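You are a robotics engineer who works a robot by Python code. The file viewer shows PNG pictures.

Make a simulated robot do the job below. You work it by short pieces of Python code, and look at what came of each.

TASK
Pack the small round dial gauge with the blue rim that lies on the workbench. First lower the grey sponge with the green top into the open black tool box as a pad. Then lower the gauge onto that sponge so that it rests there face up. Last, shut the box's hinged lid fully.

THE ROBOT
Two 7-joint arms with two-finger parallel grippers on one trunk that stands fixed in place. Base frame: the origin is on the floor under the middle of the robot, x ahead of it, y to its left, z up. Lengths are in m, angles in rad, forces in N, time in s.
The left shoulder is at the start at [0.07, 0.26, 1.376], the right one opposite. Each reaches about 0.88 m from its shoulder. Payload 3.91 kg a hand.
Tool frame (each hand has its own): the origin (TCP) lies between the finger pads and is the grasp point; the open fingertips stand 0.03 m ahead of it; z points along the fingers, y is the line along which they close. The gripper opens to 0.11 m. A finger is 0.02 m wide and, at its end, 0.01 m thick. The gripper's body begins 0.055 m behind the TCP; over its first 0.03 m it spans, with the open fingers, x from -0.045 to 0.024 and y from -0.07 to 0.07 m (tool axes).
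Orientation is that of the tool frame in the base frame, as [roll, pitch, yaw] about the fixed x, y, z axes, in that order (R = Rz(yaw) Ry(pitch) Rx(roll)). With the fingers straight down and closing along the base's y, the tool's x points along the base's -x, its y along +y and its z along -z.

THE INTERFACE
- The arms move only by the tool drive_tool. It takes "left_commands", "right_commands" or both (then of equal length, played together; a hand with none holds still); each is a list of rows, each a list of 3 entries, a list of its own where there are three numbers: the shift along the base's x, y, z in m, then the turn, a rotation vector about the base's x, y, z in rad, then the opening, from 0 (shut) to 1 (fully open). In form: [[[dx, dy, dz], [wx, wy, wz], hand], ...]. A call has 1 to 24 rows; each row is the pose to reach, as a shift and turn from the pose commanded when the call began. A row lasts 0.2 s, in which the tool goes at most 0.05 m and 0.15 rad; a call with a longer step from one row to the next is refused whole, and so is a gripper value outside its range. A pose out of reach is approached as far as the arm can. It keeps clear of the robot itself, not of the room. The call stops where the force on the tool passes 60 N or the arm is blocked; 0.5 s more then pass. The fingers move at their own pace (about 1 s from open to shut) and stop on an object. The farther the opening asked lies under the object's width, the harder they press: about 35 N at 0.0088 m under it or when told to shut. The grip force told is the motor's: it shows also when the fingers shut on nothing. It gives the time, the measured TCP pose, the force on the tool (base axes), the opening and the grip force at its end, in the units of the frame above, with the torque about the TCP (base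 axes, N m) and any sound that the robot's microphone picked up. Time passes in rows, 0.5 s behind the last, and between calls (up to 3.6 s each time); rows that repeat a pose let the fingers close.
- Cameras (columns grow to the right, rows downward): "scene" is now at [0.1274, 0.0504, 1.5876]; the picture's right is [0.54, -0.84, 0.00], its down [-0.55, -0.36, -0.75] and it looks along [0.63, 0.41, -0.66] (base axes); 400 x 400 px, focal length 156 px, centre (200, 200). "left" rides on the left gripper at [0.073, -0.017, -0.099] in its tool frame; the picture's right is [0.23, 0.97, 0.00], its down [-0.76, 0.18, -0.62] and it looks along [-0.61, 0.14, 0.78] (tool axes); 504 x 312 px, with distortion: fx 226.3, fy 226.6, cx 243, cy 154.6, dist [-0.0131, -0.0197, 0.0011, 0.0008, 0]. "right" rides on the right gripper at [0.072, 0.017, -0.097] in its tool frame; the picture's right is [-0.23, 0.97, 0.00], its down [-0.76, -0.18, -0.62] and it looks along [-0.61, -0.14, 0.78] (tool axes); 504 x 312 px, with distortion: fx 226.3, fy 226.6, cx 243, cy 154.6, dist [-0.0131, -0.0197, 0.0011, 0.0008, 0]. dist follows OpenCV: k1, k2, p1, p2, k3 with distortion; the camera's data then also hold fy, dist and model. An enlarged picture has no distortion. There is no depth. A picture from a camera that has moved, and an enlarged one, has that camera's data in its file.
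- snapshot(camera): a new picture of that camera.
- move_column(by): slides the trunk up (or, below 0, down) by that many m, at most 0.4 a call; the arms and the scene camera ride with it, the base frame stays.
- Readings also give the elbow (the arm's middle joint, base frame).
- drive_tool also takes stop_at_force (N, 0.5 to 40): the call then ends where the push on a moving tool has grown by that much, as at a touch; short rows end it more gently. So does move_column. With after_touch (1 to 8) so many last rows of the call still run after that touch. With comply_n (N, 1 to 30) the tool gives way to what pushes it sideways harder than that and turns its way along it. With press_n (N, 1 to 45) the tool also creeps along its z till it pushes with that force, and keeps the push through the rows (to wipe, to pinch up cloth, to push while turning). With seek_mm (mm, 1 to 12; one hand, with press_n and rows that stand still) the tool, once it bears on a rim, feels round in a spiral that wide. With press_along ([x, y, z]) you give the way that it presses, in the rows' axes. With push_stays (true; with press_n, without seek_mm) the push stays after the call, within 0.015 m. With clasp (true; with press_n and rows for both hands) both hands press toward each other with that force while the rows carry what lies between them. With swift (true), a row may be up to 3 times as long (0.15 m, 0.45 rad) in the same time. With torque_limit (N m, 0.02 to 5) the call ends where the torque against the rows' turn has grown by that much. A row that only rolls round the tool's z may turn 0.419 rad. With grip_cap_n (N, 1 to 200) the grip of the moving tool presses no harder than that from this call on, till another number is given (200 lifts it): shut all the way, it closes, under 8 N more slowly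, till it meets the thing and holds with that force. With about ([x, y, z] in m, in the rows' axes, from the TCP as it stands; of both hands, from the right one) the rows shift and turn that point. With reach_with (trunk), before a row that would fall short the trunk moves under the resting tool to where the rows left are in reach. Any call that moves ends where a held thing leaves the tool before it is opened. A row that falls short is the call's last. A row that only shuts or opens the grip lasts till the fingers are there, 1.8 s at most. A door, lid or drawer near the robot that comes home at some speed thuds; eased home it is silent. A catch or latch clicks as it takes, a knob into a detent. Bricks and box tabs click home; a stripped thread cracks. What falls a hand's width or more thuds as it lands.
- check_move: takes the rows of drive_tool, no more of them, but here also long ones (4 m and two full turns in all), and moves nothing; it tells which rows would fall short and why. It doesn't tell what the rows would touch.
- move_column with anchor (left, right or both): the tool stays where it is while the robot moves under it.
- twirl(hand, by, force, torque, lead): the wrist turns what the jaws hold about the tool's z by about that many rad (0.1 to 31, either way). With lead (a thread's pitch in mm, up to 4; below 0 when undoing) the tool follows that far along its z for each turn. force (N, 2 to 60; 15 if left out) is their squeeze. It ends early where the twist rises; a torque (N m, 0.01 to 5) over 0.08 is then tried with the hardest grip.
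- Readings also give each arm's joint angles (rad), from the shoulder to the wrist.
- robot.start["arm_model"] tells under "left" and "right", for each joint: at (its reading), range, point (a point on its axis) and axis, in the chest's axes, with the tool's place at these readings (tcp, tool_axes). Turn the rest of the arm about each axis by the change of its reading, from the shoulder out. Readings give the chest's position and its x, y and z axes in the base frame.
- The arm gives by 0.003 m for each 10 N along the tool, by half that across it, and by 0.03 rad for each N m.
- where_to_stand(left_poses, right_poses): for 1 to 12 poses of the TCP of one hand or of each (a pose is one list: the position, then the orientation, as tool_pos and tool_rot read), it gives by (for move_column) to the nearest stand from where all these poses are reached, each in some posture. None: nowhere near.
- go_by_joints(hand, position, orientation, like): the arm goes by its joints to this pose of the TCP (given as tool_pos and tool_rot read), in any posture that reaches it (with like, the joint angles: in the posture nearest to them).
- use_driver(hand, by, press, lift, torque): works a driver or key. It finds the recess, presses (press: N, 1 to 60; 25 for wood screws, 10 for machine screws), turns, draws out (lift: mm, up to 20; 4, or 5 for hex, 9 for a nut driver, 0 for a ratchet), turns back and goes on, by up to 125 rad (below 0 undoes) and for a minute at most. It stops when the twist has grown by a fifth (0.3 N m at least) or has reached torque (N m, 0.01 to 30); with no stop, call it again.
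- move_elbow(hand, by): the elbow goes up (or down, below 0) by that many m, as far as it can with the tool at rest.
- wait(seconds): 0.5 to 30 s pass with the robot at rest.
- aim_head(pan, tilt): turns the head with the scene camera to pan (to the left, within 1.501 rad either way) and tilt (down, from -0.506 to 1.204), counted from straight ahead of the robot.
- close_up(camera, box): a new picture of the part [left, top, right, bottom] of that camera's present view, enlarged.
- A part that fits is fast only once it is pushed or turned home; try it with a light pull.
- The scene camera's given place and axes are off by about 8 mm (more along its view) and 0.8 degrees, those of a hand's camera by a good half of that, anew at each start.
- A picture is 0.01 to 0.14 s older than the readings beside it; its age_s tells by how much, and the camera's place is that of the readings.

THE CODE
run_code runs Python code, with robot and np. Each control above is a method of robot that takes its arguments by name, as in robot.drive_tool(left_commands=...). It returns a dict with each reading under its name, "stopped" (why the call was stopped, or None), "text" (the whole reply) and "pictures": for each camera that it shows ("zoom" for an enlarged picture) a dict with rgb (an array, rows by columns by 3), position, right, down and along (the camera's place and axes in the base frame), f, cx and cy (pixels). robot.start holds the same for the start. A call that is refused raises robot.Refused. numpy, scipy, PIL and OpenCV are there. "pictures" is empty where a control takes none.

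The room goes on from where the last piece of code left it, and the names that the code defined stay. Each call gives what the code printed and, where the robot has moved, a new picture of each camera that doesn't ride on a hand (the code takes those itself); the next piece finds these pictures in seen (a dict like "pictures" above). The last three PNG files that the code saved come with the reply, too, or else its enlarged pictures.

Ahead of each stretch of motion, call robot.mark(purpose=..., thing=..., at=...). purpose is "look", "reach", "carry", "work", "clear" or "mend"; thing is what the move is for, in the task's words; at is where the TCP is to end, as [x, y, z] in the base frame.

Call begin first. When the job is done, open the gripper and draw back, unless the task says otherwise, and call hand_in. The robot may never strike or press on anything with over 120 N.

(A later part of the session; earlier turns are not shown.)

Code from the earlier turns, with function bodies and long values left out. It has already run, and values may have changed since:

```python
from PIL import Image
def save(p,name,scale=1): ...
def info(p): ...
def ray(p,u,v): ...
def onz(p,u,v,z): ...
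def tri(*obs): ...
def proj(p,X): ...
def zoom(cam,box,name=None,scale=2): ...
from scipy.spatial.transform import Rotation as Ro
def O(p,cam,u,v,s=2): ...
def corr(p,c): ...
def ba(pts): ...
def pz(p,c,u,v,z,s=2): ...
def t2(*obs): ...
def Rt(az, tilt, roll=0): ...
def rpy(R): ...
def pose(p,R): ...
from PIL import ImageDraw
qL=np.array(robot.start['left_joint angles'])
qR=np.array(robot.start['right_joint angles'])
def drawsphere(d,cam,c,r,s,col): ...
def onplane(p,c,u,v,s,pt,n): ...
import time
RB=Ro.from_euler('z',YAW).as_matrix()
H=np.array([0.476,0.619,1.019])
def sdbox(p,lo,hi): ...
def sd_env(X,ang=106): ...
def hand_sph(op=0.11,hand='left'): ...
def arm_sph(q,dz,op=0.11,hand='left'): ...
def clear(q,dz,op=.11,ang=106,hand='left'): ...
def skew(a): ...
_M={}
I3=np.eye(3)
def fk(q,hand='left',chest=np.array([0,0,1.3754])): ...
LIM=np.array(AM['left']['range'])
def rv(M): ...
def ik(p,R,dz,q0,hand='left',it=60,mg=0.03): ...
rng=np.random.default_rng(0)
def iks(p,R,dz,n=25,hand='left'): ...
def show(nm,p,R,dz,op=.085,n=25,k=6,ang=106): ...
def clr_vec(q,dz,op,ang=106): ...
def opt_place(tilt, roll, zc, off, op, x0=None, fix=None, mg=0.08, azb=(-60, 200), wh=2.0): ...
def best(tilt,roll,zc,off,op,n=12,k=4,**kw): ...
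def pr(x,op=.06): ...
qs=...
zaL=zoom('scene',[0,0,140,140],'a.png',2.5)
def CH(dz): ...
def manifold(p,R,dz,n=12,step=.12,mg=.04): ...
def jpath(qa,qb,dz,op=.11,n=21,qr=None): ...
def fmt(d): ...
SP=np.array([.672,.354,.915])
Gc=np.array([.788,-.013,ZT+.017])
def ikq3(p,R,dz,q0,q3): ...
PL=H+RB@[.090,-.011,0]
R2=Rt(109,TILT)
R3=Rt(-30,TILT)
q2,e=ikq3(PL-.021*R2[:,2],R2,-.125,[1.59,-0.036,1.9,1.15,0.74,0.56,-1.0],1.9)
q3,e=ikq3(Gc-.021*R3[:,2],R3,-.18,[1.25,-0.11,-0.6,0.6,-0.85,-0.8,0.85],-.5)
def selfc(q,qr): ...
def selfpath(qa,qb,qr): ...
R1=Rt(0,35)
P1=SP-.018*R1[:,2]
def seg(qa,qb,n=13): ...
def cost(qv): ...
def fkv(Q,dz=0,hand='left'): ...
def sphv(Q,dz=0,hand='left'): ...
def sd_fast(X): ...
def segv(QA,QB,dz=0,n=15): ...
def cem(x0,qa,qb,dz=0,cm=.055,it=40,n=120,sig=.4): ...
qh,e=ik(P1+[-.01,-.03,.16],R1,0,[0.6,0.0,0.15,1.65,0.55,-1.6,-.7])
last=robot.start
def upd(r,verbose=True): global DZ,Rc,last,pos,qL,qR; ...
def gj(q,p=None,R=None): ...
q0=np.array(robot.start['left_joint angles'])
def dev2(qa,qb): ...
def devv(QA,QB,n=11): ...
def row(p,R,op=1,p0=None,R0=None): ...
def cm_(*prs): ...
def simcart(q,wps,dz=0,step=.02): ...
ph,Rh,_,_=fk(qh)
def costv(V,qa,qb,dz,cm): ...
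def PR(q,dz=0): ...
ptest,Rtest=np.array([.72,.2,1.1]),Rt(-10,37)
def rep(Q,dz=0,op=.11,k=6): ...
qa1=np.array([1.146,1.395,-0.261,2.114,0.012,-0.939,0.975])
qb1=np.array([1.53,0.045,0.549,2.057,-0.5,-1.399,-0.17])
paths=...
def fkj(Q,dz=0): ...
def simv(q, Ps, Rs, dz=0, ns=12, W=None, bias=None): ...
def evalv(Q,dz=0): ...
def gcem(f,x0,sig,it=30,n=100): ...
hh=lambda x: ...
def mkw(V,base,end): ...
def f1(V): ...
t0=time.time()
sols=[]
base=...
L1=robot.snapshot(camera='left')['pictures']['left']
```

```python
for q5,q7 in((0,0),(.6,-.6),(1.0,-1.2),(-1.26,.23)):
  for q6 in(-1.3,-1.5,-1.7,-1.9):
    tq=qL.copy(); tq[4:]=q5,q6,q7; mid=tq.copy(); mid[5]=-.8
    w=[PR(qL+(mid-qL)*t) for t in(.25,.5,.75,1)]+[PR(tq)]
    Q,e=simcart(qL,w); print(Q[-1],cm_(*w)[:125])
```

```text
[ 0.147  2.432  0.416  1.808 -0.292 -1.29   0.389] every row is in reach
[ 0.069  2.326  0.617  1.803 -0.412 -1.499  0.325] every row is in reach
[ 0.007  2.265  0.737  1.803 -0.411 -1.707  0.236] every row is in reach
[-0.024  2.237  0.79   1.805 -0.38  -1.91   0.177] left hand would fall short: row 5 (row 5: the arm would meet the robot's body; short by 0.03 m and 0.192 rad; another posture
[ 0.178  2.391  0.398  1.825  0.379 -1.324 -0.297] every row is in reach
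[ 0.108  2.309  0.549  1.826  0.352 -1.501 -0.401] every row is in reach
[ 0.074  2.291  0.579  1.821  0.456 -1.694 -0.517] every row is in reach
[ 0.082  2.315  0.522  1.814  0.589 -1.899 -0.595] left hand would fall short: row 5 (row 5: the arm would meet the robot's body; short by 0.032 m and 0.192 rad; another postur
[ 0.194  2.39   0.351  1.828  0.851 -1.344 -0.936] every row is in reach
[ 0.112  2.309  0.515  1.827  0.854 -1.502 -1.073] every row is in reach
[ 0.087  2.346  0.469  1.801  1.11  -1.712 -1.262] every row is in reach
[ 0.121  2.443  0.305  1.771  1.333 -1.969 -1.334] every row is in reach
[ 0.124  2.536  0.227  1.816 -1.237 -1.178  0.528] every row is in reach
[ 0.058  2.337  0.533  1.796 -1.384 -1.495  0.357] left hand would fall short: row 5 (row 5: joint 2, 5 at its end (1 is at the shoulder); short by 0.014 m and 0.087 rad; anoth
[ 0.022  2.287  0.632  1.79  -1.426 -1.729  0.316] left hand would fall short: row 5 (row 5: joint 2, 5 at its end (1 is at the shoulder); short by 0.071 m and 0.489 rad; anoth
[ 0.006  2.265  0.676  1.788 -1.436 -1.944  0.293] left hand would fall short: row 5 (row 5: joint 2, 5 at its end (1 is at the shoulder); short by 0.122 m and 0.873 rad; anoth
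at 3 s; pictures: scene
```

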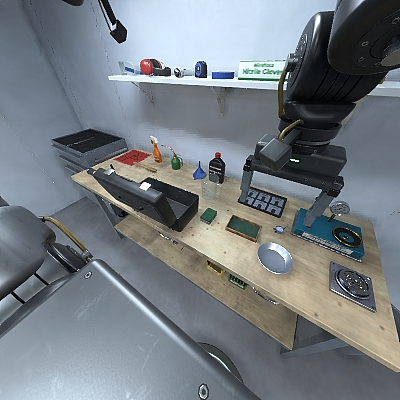

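```python
def floorv(QA,QB,n=9):
    T=np.linspace(0,1,n)[None,:,None]; Q=(QA[:,None]*(1-T)+QB[:,None]*T); m=len(Q); X,r,p,R=sphv(Q.reshape(-1,7)); p=p.reshape(m,n,3)
    return np.minimum(p[:,0,2],p[:,-1,2])-(X[:,8:,2]-r[8:]).reshape(m,-1).min(1)
qh,e=ik(P1+[-.005,-.02,.12],Rt(0,40),0,[0.55,-0.05,0.2,1.6,0.6,-1.5,-.8]); print(qh,e,clear(qh,0))
def costv(V,qa,qb,dz,cm):
    W=[qa[None]]+[V[:,i:i+7] for i in range(0,V.shape[1],7)]+[qb[None]]; J=0; h=hh
    for k,(a,b) in enumerate(zip(W[:-1],W[1:])):
        dev,sink,L,c,s0_,s1_,rot=segv(a,b,dz,11).T
        J=J+L+.1*rot+.03*np.linalg.norm(b-a,axis=1)+30*((k<2)*(h(dev-.13)+h(sink-.02)+(k==0)*h(floorv(a,b)-.04))+h(cm-c)+h(.08-s0_)+h(.03-s1_))
    k=V.shape[1]//7
    return J+5*h(np.maximum(np.tile(LIM[:,0],k)+.25-V,V-np.tile(LIM[:,1],k)+.25)).sum(1)+10*h(np.abs(V[:,5::7])-1.55).sum(1)+10*h(V[:,3::7]-2.1).sum(1)+10*h(V[:,1]-1.4)
for x0 in ([1.2,1.4,-.6,1.9,-.3,-1.5,1.3, 1.5,0.05,.5,1.7,-.5,-1.5,0],[1.6,1.3,-1.1,1.8,-0.9,-0.5,1.8, 1.8,0.2,-.5,1.2,-.8,-1.,0.9]):
    f,x=cem(x0,qL,qh,cm=.05,it=50,n=160,sig=.25); print(round(f,2)); sols.append(x)
    W=[qL,x[:7],x[7:],qh]
    for a,b in zip(W[:-1],W[1:]):
        p,R,ps,_=fk(b); print('   ',b,p,R[:,2],segv(a[None],b[None])[0],dev2(a,b),floorv(a[None],b[None]))
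```

```text
[ 0.525 -0.102  0.218  1.672  0.59  -1.462 -0.82 ] 0.0 {'arm': ('lid', 0.075), 'hand': ('wall', 0.028)}
2.48
    [ 1.099  1.097  0.106  1.757 -0.453 -1.546  1.671] [0.456 0.741 1.599] [ 0.482  0.876 -0.014] [0.131 0.    0.467 0.112 0.297 0.298 1.407] [0.164 0.295] [0.062]
    [ 1.554  0.101  0.809  1.713  0.841 -1.424 -1.001] [0.591 0.63  1.559] [0.937 0.342 0.068] [0.032 0.    0.206 0.05  0.121 0.239 0.764] [0.068 0.053] [0.088]
    [ 0.525 -0.102  0.218  1.672  0.59  -1.462 -0.82 ] [0.657 0.334 1.05 ] [ 0.643 -0.    -0.766] [0.076 0.    0.618 0.05  0.116 0.055 1.278] [0.081 0.094] [0.033]
1.78
    [ 0.78   1.4   -0.11   1.939 -1.216 -0.146  2.028] [0.537 0.523 1.365] [ 0.86  -0.152 -0.487] [0.13  0.    0.484 0.099 0.297 0.298 1.013] [0.131 0.224] [0.04]
    [ 1.621  0.304 -0.349  0.492 -1.158 -1.193  1.112] [0.808 0.363 1.353] [ 0.602  0.112 -0.791] [0.124 0.008 0.427 0.049 0.159 0.254 0.949] [0.124 0.38 ] [0.047]
    [ 0.525 -0.102  0.218  1.672  0.59  -1.462 -0.82 ] [0.657 0.334 1.05 ] [ 0.643 -0.    -0.766] [0.1   0.    0.419 0.051 0.138 0.055 0.466] [0.12  0.223] [0.033]
at 3 s; pictures: none, as the robot has not moved
```

```python
def wristpen(Q): return (hh(-1.58-Q[:,:,5])*(np.abs(Q[:,:,6])<1.2)).max(1)
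def f1(V):
    Ps,Rs=mkw(V,base,[(ph,Rh)]); Q,err=simv(qL,Ps,Rs,ns=10); L,rot,c,s0_,s1_,mg=evalv(Q[:,:-2]).T
    L=L+np.linalg.norm(Ps[:,-1]-Ps[:,-2],axis=1)*.2
    return L+.12*rot+30*(hh(.06-c)+hh(.06-s0_)+hh(.04-s1_)+hh(err-.006))+6*hh(.12-mg)+.3*np.linalg.norm(Q[:,-1]-qh,axis=1)+5*wristpen(Q)
ph,Rh=PR(qh)
t0=time.time(); sols=[]
for base in ([(np.array([.42,.57,1.66]),Rt(30,135)),(np.array([.66,.42,1.66]),Rt(20,100)),(np.array([.72,.33,1.3]),Rt(10,65))],
             [(np.array([.47,.60,1.62]),Rt(35,130)),(np.array([.62,.52,1.70]),Rt(30,110)),(np.array([.72,.35,1.4]),Rt(20,70))],
             [(np.array([.48,.55,1.5]),Rt(25,115)),(np.array([.52,.42,1.40]),Rt(20,100)),(np.array([.60,.32,1.25]),Rt(15,70))]):
    f,x=gcem(f1,np.zeros(18),[.03,.03,.04,.15,.15,.15]*3,it=90,n=120); Ps,Rs=mkw(x[None],base,[(ph,Rh)]); w=list(zip(Ps[0],Rs[0])); sols.append(w)
    print(f,time.time()-t0,np.c_[Ps[0],Rs[0][:,:,2]]); Q,e=simcart(qL,w); print(e,evalv(Q[None]),cm_(*w)); rep(Q,k=8)
```

```text
2.2991952236605755 6.087492227554321 [[ 0.528  0.486  1.725  0.946  0.239 -0.221]
 [ 0.528  0.486  1.724  0.946  0.237 -0.222]
 [ 0.544  0.466  1.649  0.946  0.235 -0.224]
 [ 0.657  0.334  1.05   0.643 -0.    -0.766]]
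0.050050938644539376 [[0.686 1.109 0.042 0.237 0.255 0.03 ]] left hand would fall short: row 4 (row 4: joint 1, 2 at its end (1 is at the shoulder); short by 0.043 m and 0.052 rad; another posture of the arm reaches the last pose; with reach_with the robot looks for a place from which the rows are in reach)
  clearance arm 0.046 hand 0.040 self [0.203 0.228]
     [ 0.06   2.412  0.548  1.63  -0.893 -0.038  2.359] [0.527 0.486 1.728] [0.079 0.5   1.669] 0.347
     [ 0.011  2.357  0.535  1.832 -0.891 -0.166  2.485] [0.544 0.466 1.649] [0.093 0.516 1.655] 0.340
     [-0.122  2.319  0.507  2.013 -0.857 -0.288  2.599] [0.565 0.442 1.537] [0.129 0.527 1.639] 0.308
     [-0.379  2.324  0.487  2.109 -0.757 -0.437  2.67 ] [0.59  0.413 1.405] [0.195 0.526 1.616] 0.202
     [-0.661  2.365  0.493  2.083 -0.627 -0.533  2.663] [0.611 0.388 1.293] [0.263 0.515 1.58 ] 0.121
     [-0.959  2.438  0.515  1.958 -0.476 -0.556  2.614] [0.632 0.363 1.181] [0.33  0.493 1.525] 0.072
     [-1.122  2.536  0.379  1.812 -0.218 -0.408  2.567] [0.633 0.353 1.088] [0.368 0.466 1.487] 0.046
2.3051336761077392 12.409827947616577 [[ 0.536  0.48   1.699  0.905  0.12  -0.408]
 [ 0.557  0.456  1.606  0.905  0.118 -0.409]
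 [ 0.562  0.451  1.587  0.896  0.104 -0.432]
 [ 0.657  0.334  1.05   0.643 -0.    -0.766]]
0.050050938644539265 [[0.688 1.115 0.042 0.248 0.271 0.03 ]] left hand would fall short: row 4 (row 4: joint 1, 2 at its end (1 is at the shoulder); short by 0.044 m and 0.035 rad; another posture of the arm reaches the last pose; with reach_with the robot looks for a place from which the rows are in reach)
  clearance arm 0.046 hand 0.040 self [0.212 0.228]
     [ 0.06   2.381  0.544  1.661 -0.86  -0.055  2.34 ] [0.531 0.484 1.719] [0.079 0.509 1.662] 0.345
     [-0.017  2.396  0.558  1.61  -0.922  0.186  2.372] [0.544 0.47  1.662] [0.101 0.504 1.664] 0.341
     [-0.101  2.321  0.547  1.841 -0.868 -0.005  2.489] [0.565 0.446 1.568] [0.123 0.526 1.641] 0.331
     [-0.32   2.295  0.519  2.014 -0.773 -0.214  2.587] [0.589 0.417 1.434] [0.178 0.533 1.616] 0.238
     [-0.591  2.329  0.511  2.044 -0.65  -0.376  2.614] [0.609 0.392 1.319] [0.243 0.524 1.586] 0.146
     [-0.948  2.421  0.528  1.939 -0.48  -0.485  2.59 ] [0.633 0.363 1.184] [0.325 0.498 1.526] 0.078
     [-1.122  2.536  0.379  1.812 -0.218 -0.408  2.567] [0.633 0.353 1.088] [0.368 0.466 1.487] 0.046
2.0527133221797147 18.592861652374268 [[ 0.525  0.55   1.571  0.92   0.122  0.372]
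 [ 0.556  0.372  1.295  0.972  0.233 -0.012]
 [ 0.607  0.379  1.211  0.912  0.254 -0.322]
 [ 0.657  0.334  1.05   0.643 -0.    -0.766]]
0 [[0.786 1.619 0.018 0.259 0.049 0.12 ]] every row is in reach
  clearance arm 0.018 hand 0.028 self [0.166 0.026]
     [ 0.141  1.871  0.388  2.038 -0.372 -0.676  1.853] [0.525 0.526 1.64 ] [0.081 0.618 1.501] 0.312
     [ 0.186  1.434  0.309  2.154 -0.18  -0.691  1.38 ] [0.529 0.529 1.539] [0.107 0.636 1.34 ] 0.195
     [ 0.404  1.312 -0.133  2.326 -0.033 -0.98   1.203] [0.54  0.466 1.441] [0.138 0.625 1.295] 0.127
     [ 0.344  0.654 -0.062  2.394  0.163 -1.176  0.392] [0.551 0.403 1.344] [0.201 0.488 1.102] 0.018
     [ 0.365  0.019  0.139  2.279  0.349 -1.221 -0.464] [0.582 0.375 1.253] [0.233 0.271 1.033] 0.045
     [ 0.442 -0.021  0.084  2.037  0.728 -1.341 -0.831] [0.622 0.366 1.163] [0.26  0.254 1.047] 0.044
     [ 0.531 -0.106  0.215  1.668  0.64  -1.46  -0.867] [0.657 0.334 1.05 ] [0.287 0.227 1.066] 0.075
at 3 s; pictures: scene
```

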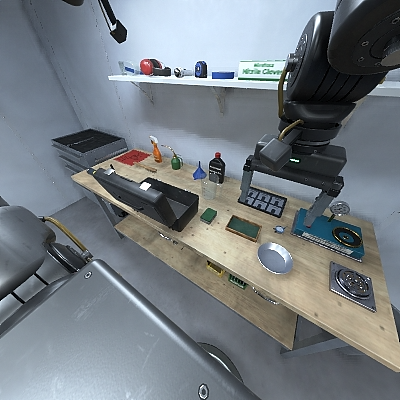

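```python
def upv(QA,QB,n=9):
    T=np.linspace(0,1,n)[None,:,None]; Q=(QA[:,None]*(1-T)+QB[:,None]*T); m=len(Q); p,R,ps=fkv(Q.reshape(-1,7)); p=p.reshape(m,n,3)
    return np.minimum(p[:,0,2],p[:,-1,2])-ps[:,5,2].reshape(m,n).min(1),p[:,-1,2],R.reshape(m,n,3,3)[:,-1,2,2]
def costv(V,qa,qb,dz,cm):
    W=[qa[None]]+[V[:,i:i+7] for i in range(0,V.shape[1],7)]+[qb[None]]; J=0; h=hh
    for k,(a,b) in enumerate(zip(W[:-1],W[1:])):
        if k==2: b=a+(b-a)*.9
        dev,sink,L,c,s0_,s1_,rot=segv(a,b,dz,11).T
        J=J+L+.1*rot+.03*np.linalg.norm(b-a,axis=1)+30*(h(cm-c)+h(.08-s0_)+h(.03-s1_))
        if k<2:
            fl,z,el=upv(a,b); J=J+30*(h(dev-.15)+h(sink-.025)+h(fl-.035)+h(1.42-z))+5*h(el-.05)
    k=V.shape[1]//7
    return J+5*h(np.maximum(np.tile(LIM[:,0],k)+.25-V,V-np.tile(LIM[:,1],k)+.25)).sum(1)+10*h(np.abs(V[:,5::7])-1.5).sum(1)+10*h(V[:,3::7]-2.1).sum(1)
for x0 in ([1.0,1.6,-.3,1.7,-.6,-.6,1.6, 1.55,0.1,.5,1.4,-.5,-1.4,0.2],[1.0,1.5,-.3,1.8,-1.1,-0.2,2., 1.7,0.2,-.2,.9,-1.,-1.2,0.9]):
    f,x=cem(x0,qL,qh,cm=.055,it=60,n=160,sig=.25); print(round(f,2)); sols.append(x)
    W=[qL,x[:7],x[7:],qh]
    for a,b in zip(W[:-1],W[1:]):
        p,R,ps,_=fk(b); print('   ',b,p,R[:,2],segv(a[None],b[None])[0],dev2(a,b),floorv(a[None],b[None]))
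```

```text
1.47
    [ 0.921  1.794 -0.105  1.925 -0.777 -0.171  1.782] [0.456 0.596 1.617] [0.995 0.087 0.05 ] [0.054 0.    0.226 0.28  0.297 0.298 0.343] [0.068 0.12 ] [0.116]
    [ 1.489  0.173  0.49   1.658 -1.214 -1.499  0.573] [0.648 0.43  1.646] [0.985 0.164 0.05 ] [0.067 0.    0.308 0.055 0.137 0.247 0.742] [0.094 0.331] [0.116]
    [ 0.525 -0.102  0.218  1.672  0.59  -1.462 -0.82 ] [0.657 0.334 1.05 ] [ 0.643 -0.    -0.766] [0.086 0.    0.636 0.055 0.132 0.055 0.943] [0.091 0.049] [0.033]
1.48
    [ 0.956  1.745 -0.102  1.951 -0.855 -0.278  1.864] [0.458 0.603 1.608] [0.986 0.158 0.05 ] [0.061 0.    0.246 0.271 0.297 0.298 0.348] [0.077 0.127] [0.116]
    [ 1.487  0.17   0.488  1.661 -1.211 -1.5    0.574] [0.648 0.427 1.645] [0.986 0.162 0.05 ] [0.062 0.    0.305 0.055 0.136 0.246 0.68 ] [0.087 0.309] [0.116]
    [ 0.525 -0.102  0.218  1.672  0.59  -1.462 -0.82 ] [0.657 0.334 1.05 ] [ 0.643 -0.    -0.766] [0.086 0.    0.635 0.055 0.131 0.055 0.942] [0.091 0.049] [0.033]
at 3 s; pictures: none, as the robot has not moved
```

```python
qa=np.array([0.94,1.76,-0.1,1.92,-0.84,-0.27,1.85]); qb=np.array([1.5,0.16,0.47,1.62,-1.15,-1.5,0.54])
print(fmt(jpath(qL,qa,0)),dev2(qL,qa),'|',fmt(jpath(qa,qb,0)),dev2(qa,qb),'|',fmt(jpath(qb,qh,0)))
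t0=time.time()
try:
    r=gj(qa); print(time.time()-t0)
    if np.abs(qL-qa).max()<0.25:
        r=gj(qb)
except robot.Refused as e: print('refused',e)
print(time.time()-t0)
```

```text
dev=0.058 sink=0.0 L=0.25 ca=0.311 ch=0.278 tilt=(93, 99) [0.075 0.123] | dev=0.065 sink=0.0 L=0.33 ca=0.056 ch=0.278 tilt=(92, 107) [0.094 0.321] | dev=0.086 sink=0.0 L=0.64 ca=0.061 ch=0.028 tilt=(40, 92)
t 5.0 stopped None pos [0.4565, 0.6145, 1.6111] z [0.983 0.175 0.052] y [-0.179  0.98   0.085] 
  q [ 0.534  2.358 -0.527  1.953  0.054 -0.183  2.15 ] dz 0.0001 F [-0.6, 0.2, 0.0] T [-0.01, 0.0, 0.0] w 0.11 0.1
1.1816673278808594
1.1816802024841309
at 5 s; pictures: scene
```

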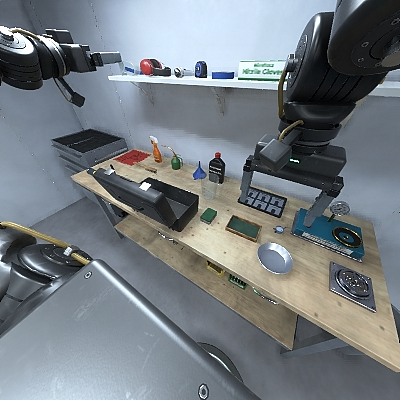

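```python
qp=np.array([0.084,2.318,0.515,1.813,-0.73,-0.468,2.292])
def manip(q):
    J=fkj(q[None])[2][0]; s=np.linalg.svd(J)[1]; return np.prod(s)*100,s[-1]
print(qL,fk(qL)[2][3],last['left_elbow'])
for q in manifold(pos,Rc,0,n=40)[::2]: print(q,'like %.2f %.2f prev %.2f start %.2f mid %.2f'%(np.linalg.norm(q-qa),np.abs(q-qa).max(),np.linalg.norm(q-qp),np.linalg.norm(q-q0),np.linalg.norm((q-LIM.mean(1))/np.ptp(LIM,axis=1))),fk(q)[2][3],'j5z %.3f'%fk(q)[2][4][2],segv(qp[None],q[None])[0][[0,1]])
```

```text
[ 0.534  2.358 -0.527  1.953  0.054 -0.183  2.15 ] [-0.038  0.538  1.611] [-0.039, 0.5399, 1.611]
[ 1.213  1.33   0.174  1.864 -1.436 -0.454  1.688] like 0.87 0.60 prev 1.80 start 2.25 mid 0.63 [0.16  0.629 1.374] j5z 1.604 [0.094 0.001]
[ 1.135  1.443  0.105  1.883 -1.278 -0.395  1.725] like 0.64 0.44 prev 1.63 start 2.10 mid 0.60 [0.124 0.636 1.385] j5z 1.605 [0.084 0.   ]
[ 1.04   1.54   0.076  1.897 -1.144 -0.35   1.761] like 0.44 0.30 prev 1.48 start 1.97 mid 0.58 [0.094 0.638 1.398] j5z 1.605 [0.074 0.   ]
[ 0.886  1.563  0.201  1.9   -1.111 -0.34   1.77 ] like 0.47 0.30 prev 1.32 start 1.86 mid 0.57 [0.086 0.638 1.401] j5z 1.605 [0.063 0.   ]
[ 0.714  1.567  0.367  1.9   -1.105 -0.338  1.772] like 0.62 0.47 prev 1.19 start 1.77 mid 0.58 [0.085 0.638 1.402] j5z 1.605 [0.051 0.   ]
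[ 0.544  1.568  0.536  1.901 -1.103 -0.338  1.772] like 0.82 0.64 prev 1.10 start 1.72 mid 0.59 [0.085 0.638 1.402] j5z 1.605 [0.039 0.   ]
[ 0.374  1.569  0.706  1.901 -1.102 -0.337  1.772] like 1.04 0.81 prev 1.06 start 1.70 mid 0.60 [0.085 0.638 1.402] j5z 1.605 [0.026 0.   ]
[ 0.204  1.569  0.875  1.901 -1.102 -0.337  1.773] like 1.27 0.98 prev 1.07 start 1.71 mid 0.62 [0.085 0.638 1.402] j5z 1.605 [0.013 0.   ]
[ 0.034  1.569  1.045  1.901 -1.101 -0.337  1.773] like 1.50 1.14 prev 1.13 start 1.76 mid 0.64 [0.084 0.638 1.402] j5z 1.605 [0.005 0.   ]
[-0.136  1.57   1.214  1.901 -1.101 -0.337  1.773] like 1.73 1.31 prev 1.24 start 1.84 mid 0.67 [0.084 0.638 1.402] j5z 1.605 [0.016 0.   ]
[-0.306  1.57   1.384  1.901 -1.1   -0.337  1.773] like 1.97 1.48 prev 1.38 start 1.94 mid 0.70 [0.084 0.638 1.402] j5z 1.605 [0.029 0.   ]
[-0.476  1.57   1.553  1.901 -1.1   -0.337  1.773] like 2.20 1.65 prev 1.54 start 2.07 mid 0.73 [0.084 0.638 1.402] j5z 1.605 [0.042 0.   ]
[-0.646  1.57   1.723  1.901 -1.1   -0.337  1.773] like 2.44 1.82 prev 1.73 start 2.21 mid 0.76 [0.084 0.638 1.402] j5z 1.605 [0.056 0.   ]
[-0.816  1.57   1.892  1.901 -1.1   -0.337  1.773] like 2.68 1.99 prev 1.92 start 2.38 mid 0.80 [0.084 0.638 1.403] j5z 1.605 [0.069 0.   ]
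[-0.986  1.57   2.062  1.901 -1.099 -0.336  1.773] like 2.91 2.16 prev 2.13 start 2.55 mid 0.84 [0.084 0.638 1.403] j5z 1.605 [0.082 0.   ]
[ 0.386  2.524 -0.68   1.947  0.342 -0.192  2.247] like 1.67 1.18 prev 1.67 start 2.16 mid 0.71 [-0.02   0.495  1.66 ] j5z 1.608 [0.038 0.   ]
[ 0.476  2.428 -0.589  1.95   0.173 -0.182  2.19 ] like 1.43 1.01 prev 1.52 start 2.02 mid 0.67 [-0.033  0.521  1.632] j5z 1.606 [0.023 0.   ]
[ 0.562  2.325 -0.502  1.951  0.003 -0.178  2.132] like 1.19 0.84 prev 1.39 start 1.90 mid 0.63 [-0.04   0.546  1.6  ] j5z 1.606 [0.013 0.   ]
[ 0.645  2.218 -0.419  1.95  -0.167 -0.181  2.074] like 0.95 0.67 prev 1.29 start 1.82 mid 0.60 [-0.039  0.569  1.567] j5z 1.605 [0.016 0.   ]
[ 0.725  2.106 -0.339  1.947 -0.337 -0.192  2.017] like 0.71 0.50 prev 1.23 start 1.76 mid 0.57 [-0.03   0.591  1.533] j5z 1.605 [0.026 0.   ]
[ 0.803  1.992 -0.261  1.941 -0.506 -0.21   1.96 ] like 0.48 0.33 prev 1.21 start 1.75 mid 0.56 [-0.015  0.609  1.499] j5z 1.605 [0.037 0.   ]
[ 0.88   1.875 -0.186  1.933 -0.675 -0.236  1.904] like 0.24 0.16 prev 1.24 start 1.77 mid 0.55 [0.006 0.623 1.468] j5z 1.605 [0.048 0.   ]
[ 0.957  1.756 -0.113  1.922 -0.843 -0.269  1.851] like 0.02 0.02 prev 1.32 start 1.82 mid 0.55 [0.033 0.632 1.439] j5z 1.605 [0.059 0.   ]
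[ 1.045  1.637 -0.051  1.909 -1.008 -0.31   1.8  ] like 0.25 0.17 prev 1.44 start 1.92 mid 0.56 [0.065 0.638 1.414] j5z 1.605 [0.07 0.  ]
[ 1.167  1.582 -0.104  1.902 -1.085 -0.332  1.778] like 0.39 0.24 prev 1.59 start 2.04 mid 0.57 [0.081 0.638 1.404] j5z 1.605 [0.08 0.  ]
[ 1.341  1.575 -0.269  1.901 -1.095 -0.335  1.775] like 0.55 0.40 prev 1.78 start 2.19 mid 0.58 [0.083 0.638 1.403] j5z 1.605 [0.09 0.  ]
[ 1.511  1.574 -0.438  1.901 -1.096 -0.336  1.774] like 0.74 0.57 prev 1.98 start 2.35 mid 0.60 [0.083 0.638 1.403] j5z 1.605 [0.099 0.003]
[ 1.681  1.573 -0.607  1.901 -1.098 -0.336  1.774] like 0.96 0.74 prev 2.19 start 2.52 mid 0.61 [0.084 0.638 1.403] j5z 1.605 [0.108 0.008]
[ 1.852  1.573 -0.776  1.901 -1.098 -0.336  1.773] like 1.18 0.91 prev 2.40 start 2.71 mid 0.63 [0.084 0.638 1.403] j5z 1.605 [0.119 0.014]
[ 2.021  1.572 -0.945  1.901 -1.099 -0.336  1.773] like 1.41 1.08 prev 2.62 start 2.90 mid 0.66 [0.084 0.638 1.403] j5z 1.605 [0.13  0.021]
[ 2.191  1.572 -1.115  1.901 -1.099 -0.337  1.773] like 1.65 1.25 prev 2.84 start 3.09 mid 0.69 [0.084 0.638 1.403] j5z 1.605 [0.142 0.03 ]
[ 2.361  1.572 -1.285  1.901 -1.1   -0.337  1.773] like 1.88 1.42 prev 3.07 start 3.30 mid 0.72 [0.084 0.638 1.403] j5z 1.605 [0.154 0.038]
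[ 2.531  1.572 -1.454  1.901 -1.1   -0.337  1.773] like 2.12 1.59 prev 3.29 start 3.51 mid 0.75 [0.084 0.638 1.403] j5z 1.605 [0.165 0.049]
[ 2.701  1.572 -1.624  1.901 -1.1   -0.337  1.773] like 2.35 1.76 prev 3.52 start 3.72 mid 0.78 [0.084 0.638 1.403] j5z 1.605 [0.176 0.059]
[ 2.871  1.572 -1.793  1.901 -1.1   -0.337  1.773] like 2.59 1.93 prev 3.75 start 3.93 mid 0.82 [0.084 0.638 1.403] j5z 1.605 [0.187 0.069]
at 5 s; pictures: none, as the robot has not moved
```

```python
def simelbow(q,by,dz=0):
    p,R,ps,_=fk(q,'left',CH(dz)); zt=ps[3,2]+by; Q=[q]
    for k in range(200):
        pp,RR,ps,ax=fk(q,'left',CH(dz)); J=np.r_[np.cross(ax,pp-ps).T,ax.T]; nv=np.linalg.svd(J)[2][-1]
        g=np.cross(ax[:3],ps[3]-ps[:3])[:,2]@nv[:3]; d=zt-ps[3,2]
        if abs(d)<.001 or abs(g)<.003: break
        qn=q+nv*np.clip(d/g,-.05,.05)
        if (qn<LIM[:,0]+.03).any() or (qn>LIM[:,1]-.03).any(): break
        q=ik(p,R,dz,qn)[0]; Q.append(q)
    return np.array(Q)
def f1(V):
    Ps,Rs=mkw(V,base,[(ph,Rh)]); Q,err=simv(qs,Ps,Rs,ns=10); L,rot,c,s0_,s1_,mg=evalv(Q[:,:-2]).T
    L=L+np.linalg.norm(Ps[:,-1]-Ps[:,-2],axis=1)*.2
    return L+.12*rot+30*(hh(.06-c)+hh(.06-s0_)+hh(.04-s1_)+hh(err-.006))+6*hh(.12-mg)+.4*np.linalg.norm(Q[:,-1]-qh,axis=1)+5*wristpen(Q)+5*hh(Q[:,10,1]-1.3)
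t0=time.time(); sols=[]
for by in(0,-.17):
  qs=simelbow(qL,by)[-1]; print('start',qs)
  for base in ([(np.array([.46,.66,1.63]),Rt(40,115)),(np.array([.60,.56,1.64]),Rt(35,100)),(np.array([.70,.37,1.35]),Rt(15,68))],):
    f,x=gcem(f1,np.zeros(18),[.03,.03,.03,.12,.12,.12]*3,it=90,n=120); Ps,Rs=mkw(x[None],base,[(ph,Rh)]); w=list(zip(Ps[0],Rs[0])); sols.append(w)
    print(f,time.time()-t0,np.c_[Ps[0],Rs[0][:,:,2],Rs[0][:,:,0]]); Q,e=simcart(qs,w); print(e,evalv(Q[None]),cm_(*w)); rep(Q,k=8)
```

```text
start [ 0.534  2.358 -0.527  1.953  0.054 -0.183  2.15 ]
3.035097394145268 5.892655849456787 [[ 0.553  0.606  1.543  0.675  0.146  0.723  0.672  0.281 -0.685]
 [ 0.572  0.603  1.547  0.999  0.002 -0.039 -0.038  0.256 -0.966]
 [ 0.652  0.532  1.54   0.768 -0.157 -0.621 -0.624  0.038 -0.781]
 [ 0.657  0.334  1.05   0.643 -0.    -0.766 -0.766  0.    -0.643]]
0 [[ 0.773  2.591 -0.003  0.309  0.316  0.03 ]] every row is in reach
  clearance arm 0.006 hand 0.028 self [0.25  0.261]
     [ 0.441  1.725 -0.458  1.927  0.647 -0.485  1.278] [0.523 0.609 1.564] [0.076 0.636 1.428] 0.162
     [ 0.498  1.59  -0.342  1.843  0.336 -0.35   1.24 ] [0.56  0.605 1.545] [0.097 0.638 1.387] 0.158
     [ 1.188  1.335 -0.239  1.657 -0.997 -0.271  1.306] [0.572 0.603 1.547] [0.17  0.626 1.368] 0.191
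     [ 2.146  0.984 -1.235  1.044 -1.436 -0.064  1.512] [0.638 0.544 1.541] [0.261 0.559 1.511] 0.250
     [ 1.985  1.046 -1.409  1.425 -1.291 -0.066  1.875] [0.653 0.481 1.413] [0.266 0.572 1.467] 0.217
     [ 1.655  1.037 -1.502  1.731 -1.045 -0.359  2.119] [0.655 0.407 1.231] [0.288 0.57  1.396] 0.120
     [ 1.348  0.836 -1.63   1.654 -0.776 -0.623  2.14 ] [0.657 0.334 1.05 ] [0.339 0.52  1.313] 0.006
start [ 0.948  1.762 -0.112  1.925 -0.834 -0.272  1.854]
2.3764897628673856 11.868922710418701 [[ 0.543  0.581  1.532  0.829  0.51   0.231  0.221  0.08  -0.972]
 [ 0.548  0.579  1.476  0.751  0.652  0.106  0.098  0.05  -0.994]
 [ 0.527  0.476  1.353  0.909  0.411 -0.069  0.026 -0.221 -0.975]
 [ 0.657  0.334  1.05   0.643 -0.    -0.766 -0.766  0.    -0.643]]
0 [[0.699 1.989 0.01  0.278 0.052 0.12 ]] every row is in reach
  clearance arm 0.009 hand 0.021 self [0.186 0.027]
     [ 0.861  1.414 -0.075  2.078 -0.797 -0.934  1.755] [0.518 0.591 1.555] [0.137 0.633 1.359] 0.213
     [ 0.807  1.244 -0.251  2.109 -0.36  -1.353  1.373] [0.547 0.58  1.49 ] [0.184 0.616 1.308] 0.142
     [ 0.535  0.669  0.257  2.288 -0.331 -1.44   0.851] [0.536 0.522 1.407] [0.244 0.501 1.14 ] 0.036
     [ 0.463  0.31   0.209  2.379  0.4   -1.445 -0.021] [0.534 0.468 1.336] [0.257 0.381 1.068] 0.013
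     [ 0.465  0.082  0.184  2.23   0.662 -1.483 -0.555] [0.577 0.421 1.235] [0.266 0.296 1.052] 0.023
     [ 0.469 -0.04   0.214  2.026  0.629 -1.49  -0.717] [0.613 0.381 1.151] [0.268 0.251 1.052] 0.022
     [ 0.52  -0.099  0.22   1.676  0.554 -1.464 -0.786] [0.657 0.334 1.05 ] [0.284 0.229 1.063] 0.075
at 5 s; pictures: scene
```

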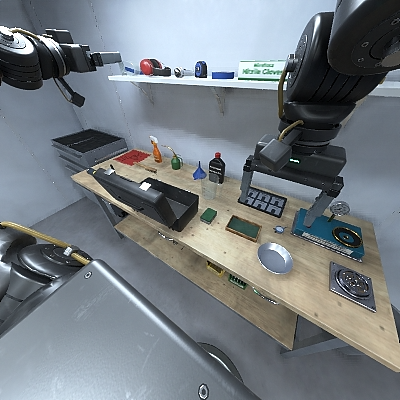

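```python
P2=PL-.021*R2[:,2]; P3=Gc-.021*R3[:,2]
print('S1->S2'); w=[(P1+[-.01,0,.16],Rt(15,35)),(np.array([.62,.47,1.12]),Rt(70,35)),(P2+[0,0,.14],R2)]
qs=ik(P1+[0,0,.1],R1,0,[0.581,-0.071,0.232,1.548,0.733,-1.478,-0.965])[0]
Q,e=simcart(qs,w,0); print(e); rep(Q,0,.07)
E=simelbow(Q[-1],.25); print('elbow up'); rep(E,0,.07,5)
for q in E[::8]: print(q,clear(q,-.17,.085))
print('S2->S3'); w=[(np.array([.66,.40,1.12]),Rt(50,37)),(P3+[0,0,.2],R3)]
Q,e=simcart(q2,w,0.02); print(e); rep(Q,0.02,.07,8)
print('S3->S2'); w=[(np.array([.68,.38,1.12]),Rt(45,37)),(P2+[0,0,.15],R2)]
Q,e=simcart(q3,w,0.02); print(e); rep(Q,0.02,.07,8)
```

```text
S1->S2
0.021354271193072233
  clearance arm -0.077 hand 0.026 self [0.213 0.043]
     [ 0.644  0.308 -0.399  1.64   1.081 -1.726 -0.425] [0.65  0.361 1.092] [0.311 0.363 1.101] 0.027
     [ 0.787  0.552 -0.772  1.594  1.141 -1.896  0.135] [0.636 0.412 1.105] [0.322 0.44  1.156] -0.040
     [ 0.792  0.603 -0.688  1.562  0.724 -1.977  0.713] [0.624 0.456 1.116] [0.317 0.458 1.166] -0.054
     [ 0.688  0.545 -0.204  1.468 -0.155 -1.977  1.489] [0.6   0.532 1.106] [0.301 0.451 1.142] -0.065
     [ 0.788  0.66  -0.38   1.195  0.214 -1.977  1.484] [0.579 0.611 1.097] [0.307 0.483 1.18 ] -0.075
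elbow up
  clearance arm -0.075 hand 0.068 self [0.264 0.225]
     [ 0.788  0.66  -0.38   1.195  0.214 -1.977  1.484] [0.579 0.611 1.097] [0.307 0.483 1.18 ] -0.075
     [ 0.788  0.66  -0.38   1.195  0.214 -1.977  1.484] [0.579 0.611 1.097] [0.307 0.483 1.18 ] -0.075
     [ 0.788  0.66  -0.38   1.195  0.214 -1.977  1.484] [0.579 0.611 1.097] [0.307 0.483 1.18 ] -0.075
     [ 0.788  0.66  -0.38   1.195  0.214 -1.977  1.484] [0.579 0.611 1.097] [0.307 0.483 1.18 ] -0.075
[ 0.788  0.66  -0.38   1.195  0.214 -1.977  1.484] {'arm': ('lid', -0.069), 'hand': ('bench', -0.003)}
S2->S3
0.053799420234504736
  clearance arm 0.107 hand 0.064 self [-0.036  0.094]
     [ 1.558 -0.249  1.805  1.339  0.737  0.306 -1.216] [0.6   0.534 1.115] [0.444 0.196 1.383] 0.111
     [ 1.681 -0.369  2.046  1.49   0.492  0.163 -1.581] [0.63  0.467 1.118] [0.432 0.149 1.421] 0.121
     [ 1.846 -0.371  2.389  1.56   0.246  0.034 -1.97 ] [0.66 0.4  1.12] [0.423 0.142 1.472] 0.142
     [ 1.909 -0.371  2.536  1.504  0.279 -0.035 -2.268] [0.699 0.315 1.122] [0.417 0.139 1.49 ] 0.186
     [ 1.873 -0.371  2.536  1.301  0.467 -0.014 -2.484] [0.743 0.225 1.124] [0.42  0.139 1.478] 0.233
     [ 1.768 -0.371  2.536  0.923  0.595  0.135 -2.586] [0.783 0.114 1.126] [0.427 0.139 1.441] 0.269
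     [ 1.496 -0.364  1.482  0.065  0.907 -0.192 -1.715] [ 0.781 -0.009  1.133] [0.434 0.154 1.371] 0.231
S3->S2
0.016662861112110752
  clearance arm -0.072 hand 0.068 self [0.075 0.11 ]
     [ 1.004  0.016 -0.42   1.058 -0.911 -1.204  1.097] [0.755 0.081 1.13 ] [0.404 0.253 1.216] 0.100
     [ 0.867  0.099 -0.261  1.306 -0.966 -1.48   1.301] [0.729 0.187 1.126] [0.377 0.289 1.174] 0.064
     [ 0.784  0.184 -0.147  1.428 -0.914 -1.668  1.421] [0.702 0.292 1.123] [0.355 0.325 1.153] 0.035
     [ 0.748  0.294 -0.096  1.447 -0.818 -1.788  1.55 ] [0.674 0.392 1.12 ] [0.339 0.367 1.15 ] -0.006
     [ 0.73   0.372 -0.073  1.433 -0.713 -1.921  1.697] [0.64  0.461 1.119] [0.329 0.395 1.153] -0.038
     [ 0.723  0.552 -0.283  1.394 -0.105 -1.977  1.525] [0.605 0.532 1.117] [0.309 0.451 1.17 ] -0.070
     [ 0.762  0.651 -0.352  1.211  0.171 -1.977  1.522] [0.575 0.607 1.109] [0.303 0.481 1.193] -0.061
at 5 s; pictures: none, as the robot has not moved
```

```python
zf=zoom('scene',[0,10,130,140]); 
def overlay(z,q,dz,name,rs=(.04,.055)):
    im=Image.fromarray(z['rgb']).resize((1000,1000),Image.LANCZOS); d=ImageDraw.Draw(im); c=corr(z,'S'); p,R,ps,ax=fk(q,'left',CH(dz))
    for t in np.linspace(0,1,6):
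        X=ps[3]+(ps[4]-ps[3])*t
        for r,col in zip(rs,('yellow','red')): drawsphere(d,c,X,r,2.5,col)
        drawsphere(d,c,X,.002,2.5,'lime')
    for sy in(-1,1): drawsphere(d,c,p+R@[0,sy*.06,.03],0.002,2.5,'lime')
    im.save(name)
overlay(zf,qL,0,'a.png'); overlay(zaL,q0,0,'b.png')
for tilt in (20,26,30,33,36):
    res=[]
    for k in range(8):
        az=rng.uniform(60,110); bx,by,dz=.12,rng.uniform(-.1,-.04),rng.uniform(0,.045)
        R=Rt(az,tilt,180); c=H+RB@[bx,by,0]; c[2]=.951
        q=ik(c-.021*R[:,2],R,dz,[1.485,0.472,-2.516,0.9,-0.99,-0.012,.543+np.radians(az-86)])[0]
        x=opt_place(tilt,180,.951,.021,.06,x0=np.r_[q,dz,bx,by,np.radians(az),0],mg=.04,wh=2.2,fix={7:(-.1,.05),3:(.4,2.4)})
        if x is not None: res.append(x)
    res.sort(key=lambda x:-x[11]); x=res[0]; print(tilt); pr(x); print('     ',clr_vec(x[:7],x[7],.06)[0][7:])
for tilt in(28,30,31,32,33,34):
    R=Rt(-22,tilt,180); print(tilt,[ik(Gc-.021*R[:,2],R,dz,[1.85,-0.2,-2.5,0.5,-0.4,0.6,-0.6]) for dz in(-.28,)])
```

```text
20
  q [ 1.489  0.525 -2.526  0.956 -0.835  0.142  0.529] dz 0.05 b 0.115 -0.090 az 84 [0.403 0.434 1.373] {'arm': ('wall', 0.044), 'hand': ('wall', 0.022)}
      [0.09  0.097 0.073 0.054 0.044 0.044 0.054 0.071 0.09  0.093 0.088 0.082 0.084 0.044]
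26
  q [ 1.478  0.523 -2.526  0.974 -0.826  0.006  0.421] dz 0.05 b 0.126 -0.078 az 76 [0.403 0.433 1.369] {'arm': ('lid', 0.038), 'hand': ('wall', 0.019)}
      [0.086 0.093 0.069 0.049 0.038 0.038 0.049 0.066 0.084 0.087 0.082 0.073 0.075 0.038]
30
  q [ 1.469  0.52  -2.526  0.991 -0.833 -0.081  0.407] dz 0.05 b 0.128 -0.071 az 74 [0.403 0.432 1.366] {'arm': ('lid', 0.033), 'hand': ('wall', 0.017)}
      [0.083 0.09  0.065 0.045 0.033 0.033 0.045 0.061 0.078 0.081 0.075 0.065 0.067 0.033]
33
  q [ 1.461  0.517 -2.526  1.008 -0.861 -0.141  0.443] dz 0.05 b 0.123 -0.065 az 75 [0.403 0.431 1.363] {'arm': ('lid', 0.029), 'hand': ('wall', 0.017)}
      [0.081 0.088 0.062 0.041 0.029 0.029 0.041 0.057 0.073 0.076 0.069 0.059 0.061 0.029]
36
  q [ 1.385  0.42  -2.526  0.778 -1.015  0.005  0.614] dz 0.05 b 0.112 -0.055 az 90 [0.412 0.398 1.335] {'arm': ('lid', 0.025), 'hand': ('wall', 0.026)}
      [0.053 0.06  0.038 0.025 0.025 0.038 0.056 0.075 0.094 0.097 0.082 0.052 0.054 0.025]
28 [(array([ 1.819, -0.298, -2.536,  0.509, -0.629,  0.674, -0.636]), 0.0)]
30 [(array([ 1.864, -0.259, -2.532,  0.648, -0.558,  0.58 , -0.562]), 0.0)]
31 [(array([ 1.874, -0.244, -2.514,  0.69 , -0.552,  0.535, -0.557]), 0.0)]
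32 [(array([ 1.883, -0.23 , -2.498,  0.728, -0.546,  0.493, -0.552]), 0.0)]
33 [(array([ 1.89 , -0.216, -2.482,  0.763, -0.542,  0.452, -0.55 ]), 0.0)]
34 [(array([ 1.896, -0.203, -2.467,  0.796, -0.537,  0.413, -0.548]), 0.0)]
at 5 s; pictures: a.png, b.png
```

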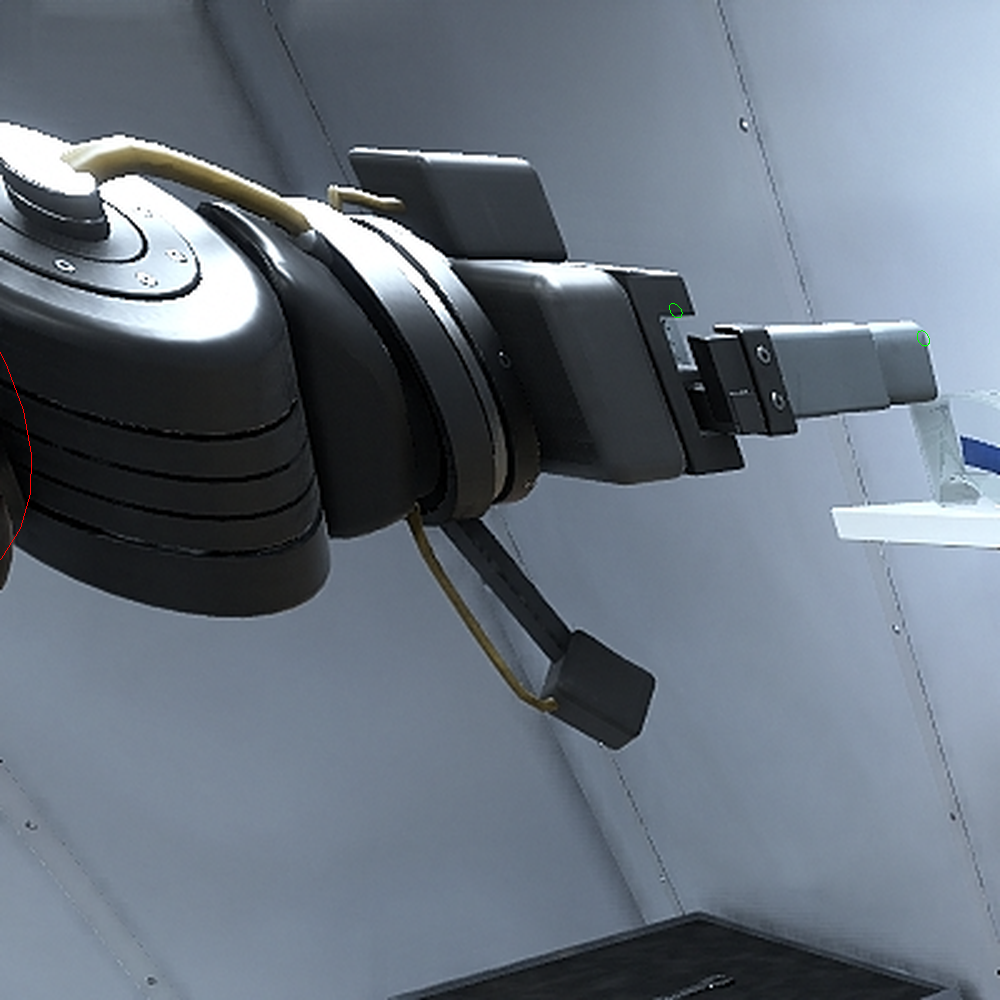

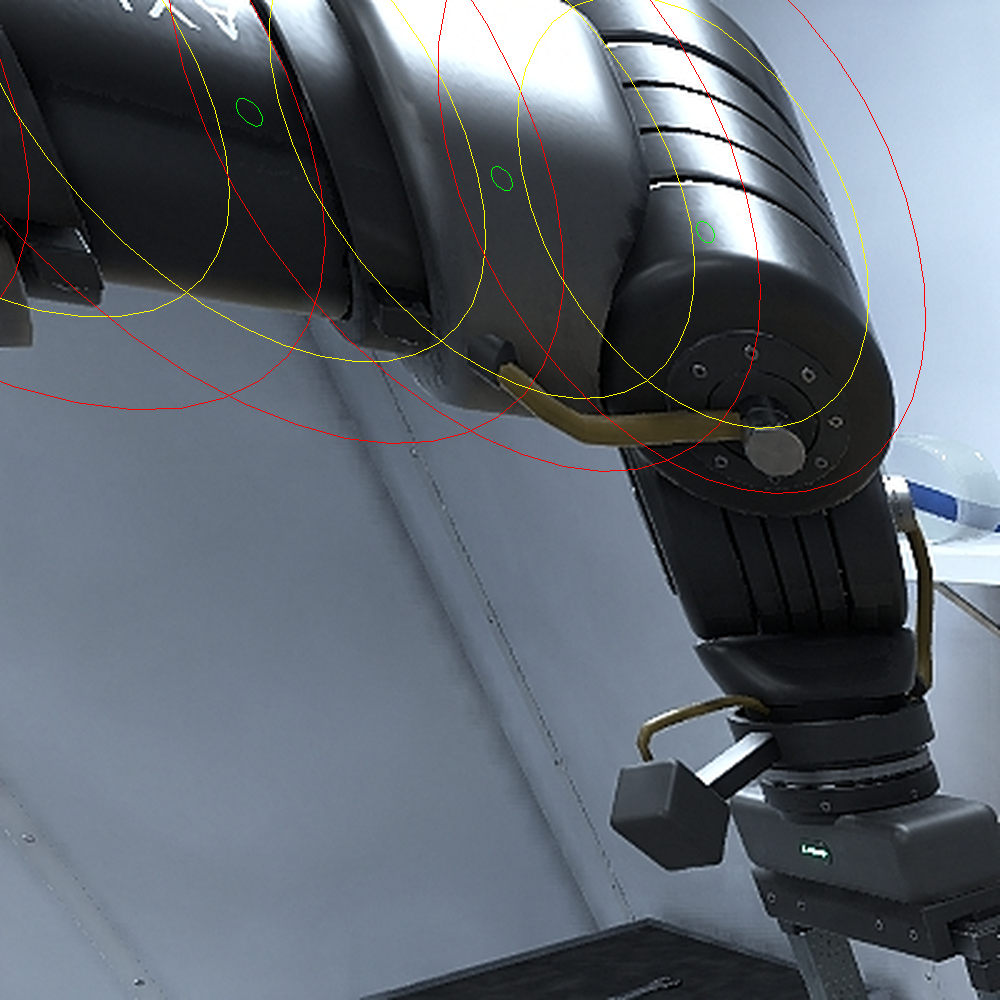

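```python
R1=Rt(0,30,180); P1=SP+[0,0,.003]-.018*R1[:,2]
qg1,e=ik(P1,R1,0,[1.7,.5,-2.5,1.4,-.6,-.2,-.6]); print(qg1,e,clear(qg1,0,.085))
ph=P1+[-.02,-.01,.11]; Rh=R1; qh,e=ik(ph,Rh,0,qg1); print(qh,e,clear(qh,0,.085))
def f1(V):
    Ps,Rs=mkw(V,base,[(ph,Rh)]); Q,err=simv(qs,Ps,Rs,ns=12); L,rot,c,s0_,s1_,mg=evalv(Q[:,:-2]).T
    L=L+np.linalg.norm(Ps[:,-1]-Ps[:,-2],axis=1)/6
    return L+.12*rot+30*(hh(.06-c)+hh(.06-s0_)+hh(.04-s1_)+hh(err-.006))+6*hh(.08-mg)+.6*np.linalg.norm(Q[:,-1]-qh,axis=1)+5*wristpen(Q)+5*hh(Q[:,24,1]-1.2)+.03*np.abs(np.diff(Q,axis=1)).sum((1,2))
t0=time.time(); sols=[]
for by,base in((0,[(np.array([.53,.606,1.55]),Rt(12,135,-10)),(np.array([.60,.57,1.53]),Rt(10,90,-30)),(np.array([.66,.42,1.40]),Rt(0,55,-110))]),
               (0,[(np.array([.51,.60,1.53]),Rt(15,132,-20)),(np.array([.66,.50,1.52]),Rt(15,100,-40)),(np.array([.72,.38,1.38]),Rt(5,70,-150))]),
               (-.17,[(np.array([.53,.59,1.56]),Rt(20,100,-10)),(np.array([.64,.52,1.53]),Rt(15,85,-50)),(np.array([.68,.40,1.38]),Rt(0,55,-130))])):
    qs=simelbow(qL,by)[-1]; print('start',qs)
    f,x=gcem(f1,np.zeros(18),[.02,.02,.02,.1,.1,.1]*3,it=80,n=120); Ps,Rs=mkw(x[None],base,[(ph,Rh)]); w=list(zip(Ps[0],Rs[0])); sols.append(w)
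    print(f,time.time()-t0,np.c_[Ps[0],Rs[0][:,:,2],Rs[0][:,:,0]]); Q,e=simcart(qs,w); print(e,evalv(Q[None]),cm_(*w,(ptest,Rt(-10,30,180)))); rep(Q,k=8)
```

```text
[ 1.552  0.54  -2.476  1.334 -0.335 -0.236 -0.696] 0.0 {'arm': ('lid', 0.005), 'hand': ('bench', 0.004)}
[ 1.826  0.624 -2.465  1.635 -0.525 -0.272 -0.609] 0.0 {'arm': ('lid', 0.066), 'hand': ('wall', 0.028)}
start [ 0.534  2.358 -0.527  1.953  0.054 -0.183  2.15 ]
11.72958910991482 6.3320910930633545 [[ 0.563  0.684  1.522  0.889 -0.279  0.363  0.389  0.041 -0.92 ]
 [ 0.553  0.454  1.633  0.612 -0.632 -0.474 -0.734 -0.231 -0.639]
 [ 0.633  0.488  1.499  0.178  0.376 -0.91  -0.877 -0.359 -0.319]
 [ 0.643  0.344  1.044  0.5    0.    -0.866  0.866  0.     0.5  ]]
0.18045912018135996 [[1.233 6.291 0.009 0.192 0.083 0.03 ]] left hand would fall short: row 3, 4, 5 (row 3: joint 3, 5 at its end (1 is at the shoulder); short by 0.039 m and 0.332 rad; another posture of the arm reaches the last pose; with reach_with the robot looks for a place from which the rows are in reach)
  clearance arm 0.016 hand 0.016 self [0.145 0.06 ]
     [ 0.827  1.474 -0.203  1.416 -0.473  0.409  1.464] [0.561 0.642 1.542] [0.122 0.636 1.369] 0.215
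     [ 2.369  1.071 -1.379  1.076 -1.436  0.501  1.827] [0.555 0.496 1.613] [0.211 0.577 1.529] 0.276
     [ 2.616  0.559 -2.399  0.834 -1.436  0.808  1.976] [0.593 0.471 1.566] [0.256 0.443 1.651] 0.310
     [ 2.432  0.399 -2.536  0.996 -1.436  0.51   2.468] [0.626 0.475 1.451] [0.321 0.391 1.629] 0.297
     [ 2.038  0.331 -2.536  0.489 -1.436  0.832  2.972] [0.677 0.464 1.322] [0.406 0.366 1.517] 0.227
     [ 1.094  0.09   0.783  1.042 -1.436 -1.977  2.972] [0.701 0.408 1.153] [0.413 0.315 1.223] 0.017
     [ 0.519  0.011  0.204  1.655  0.142 -1.653  2.796] [0.643 0.344 1.044] [0.284 0.27  1.062] 0.052
start [ 0.534  2.358 -0.527  1.953  0.054 -0.183  2.15 ]
4.377916331984295 13.254880428314209 [[ 0.484  0.611  1.608  0.62   0.401  0.674  0.76  -0.518 -0.392]
 [ 0.729  0.561  1.549  0.653  0.666 -0.361  0.729 -0.681  0.062]
 [ 0.806  0.372  1.245  0.586  0.011 -0.81   0.763 -0.345  0.547]
 [ 0.643  0.344  1.044  0.5    0.    -0.866  0.866  0.     0.5  ]]
0 [[0.911 3.834 0.043 0.207 0.129 0.081]] every row is in reach
  clearance arm 0.061 hand 0.016 self [0.107 0.092]
     [ 0.673  2.007 -0.592  2.036  0.353 -0.558  2.113] [0.47  0.612 1.61 ] [0.    0.61  1.504] 0.269
     [ 0.799  1.422 -0.518  2.014  0.788 -0.799  1.702] [0.496 0.608 1.605] [0.14  0.632 1.345] 0.147
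     [ 1.266  0.903 -0.666  1.737  0.859 -1.315  1.418] [0.612 0.584 1.577] [0.315 0.545 1.324] 0.066
     [ 1.532  0.467 -0.541  1.045  0.788 -1.509  1.528] [0.733 0.551 1.533] [0.416 0.416 1.389] 0.104
     [ 1.357  0.254 -0.303  0.982  0.929 -1.612  1.69 ] [0.773 0.451 1.373] [0.436 0.346 1.326] 0.064
     [ 1.113  0.032  0.086  1.045  0.997 -1.541  1.778] [0.771 0.366 1.202] [0.423 0.275 1.236] 0.080
     [ 0.641  0.121 -0.155  1.498  1.385 -1.71   1.899] [0.643 0.344 1.044] [0.319 0.301 1.092] 0.070
start [ 0.948  1.762 -0.112  1.925 -0.834 -0.272  1.854]
2.459531551828858 20.09420418739319 [[ 0.615  0.469  1.38   0.781 -0.618  0.086  0.182  0.094 -0.979]
 [ 0.662  0.531  1.493  0.718 -0.646 -0.26  -0.599 -0.381 -0.705]
 [ 0.68   0.599  1.303  0.367  0.527 -0.766 -0.926  0.288 -0.245]
 [ 0.643  0.344  1.044  0.5    0.    -0.866  0.866  0.     0.5  ]]
0 [[1.021 6.247 0.038 0.269 0.302 0.127]] left hand would fall short: row 4, 5 (row 4: joint 5, 7 at its end (1 is at the shoulder); short by 0.235 m and 2.391 rad; another posture of the arm reaches the last pose; with reach_with the robot looks for a place from which the rows are in reach)
  clearance arm 0.063 hand 0.009 self [0.23  0.239]
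     [ 1.022  1.435 -0.935  1.704 -0.029  0.371  1.362] [0.606 0.478 1.395] [0.144 0.631 1.352] 0.094
     [ 1.722  1.126 -1.037  1.052 -1.061  0.566  1.698] [0.654 0.52  1.473] [0.252 0.59  1.419] 0.179
     [ 2.113  0.883 -1.706  0.755 -1.329  0.338  1.448] [0.67  0.561 1.409] [0.298 0.533 1.508] 0.236
     [ 2.007  0.731 -2.025  1.003 -1.329 -0.296  1.49 ] [0.679 0.594 1.298] [0.348 0.492 1.49 ] 0.207
     [ 1.98   0.859 -2.14   1.542 -1.07  -0.482  0.958] [0.667 0.512 1.215] [0.321 0.529 1.467] 0.122
     [ 1.908  0.843 -2.282  1.702 -0.736 -0.479  0.154] [0.656 0.431 1.132] [0.331 0.527 1.446] 0.067
     [ 1.811  0.64  -2.428  1.633 -0.55  -0.279 -0.626] [0.643 0.344 1.044] [0.382 0.469 1.428] 0.064
at 5 s; pictures: scene
```

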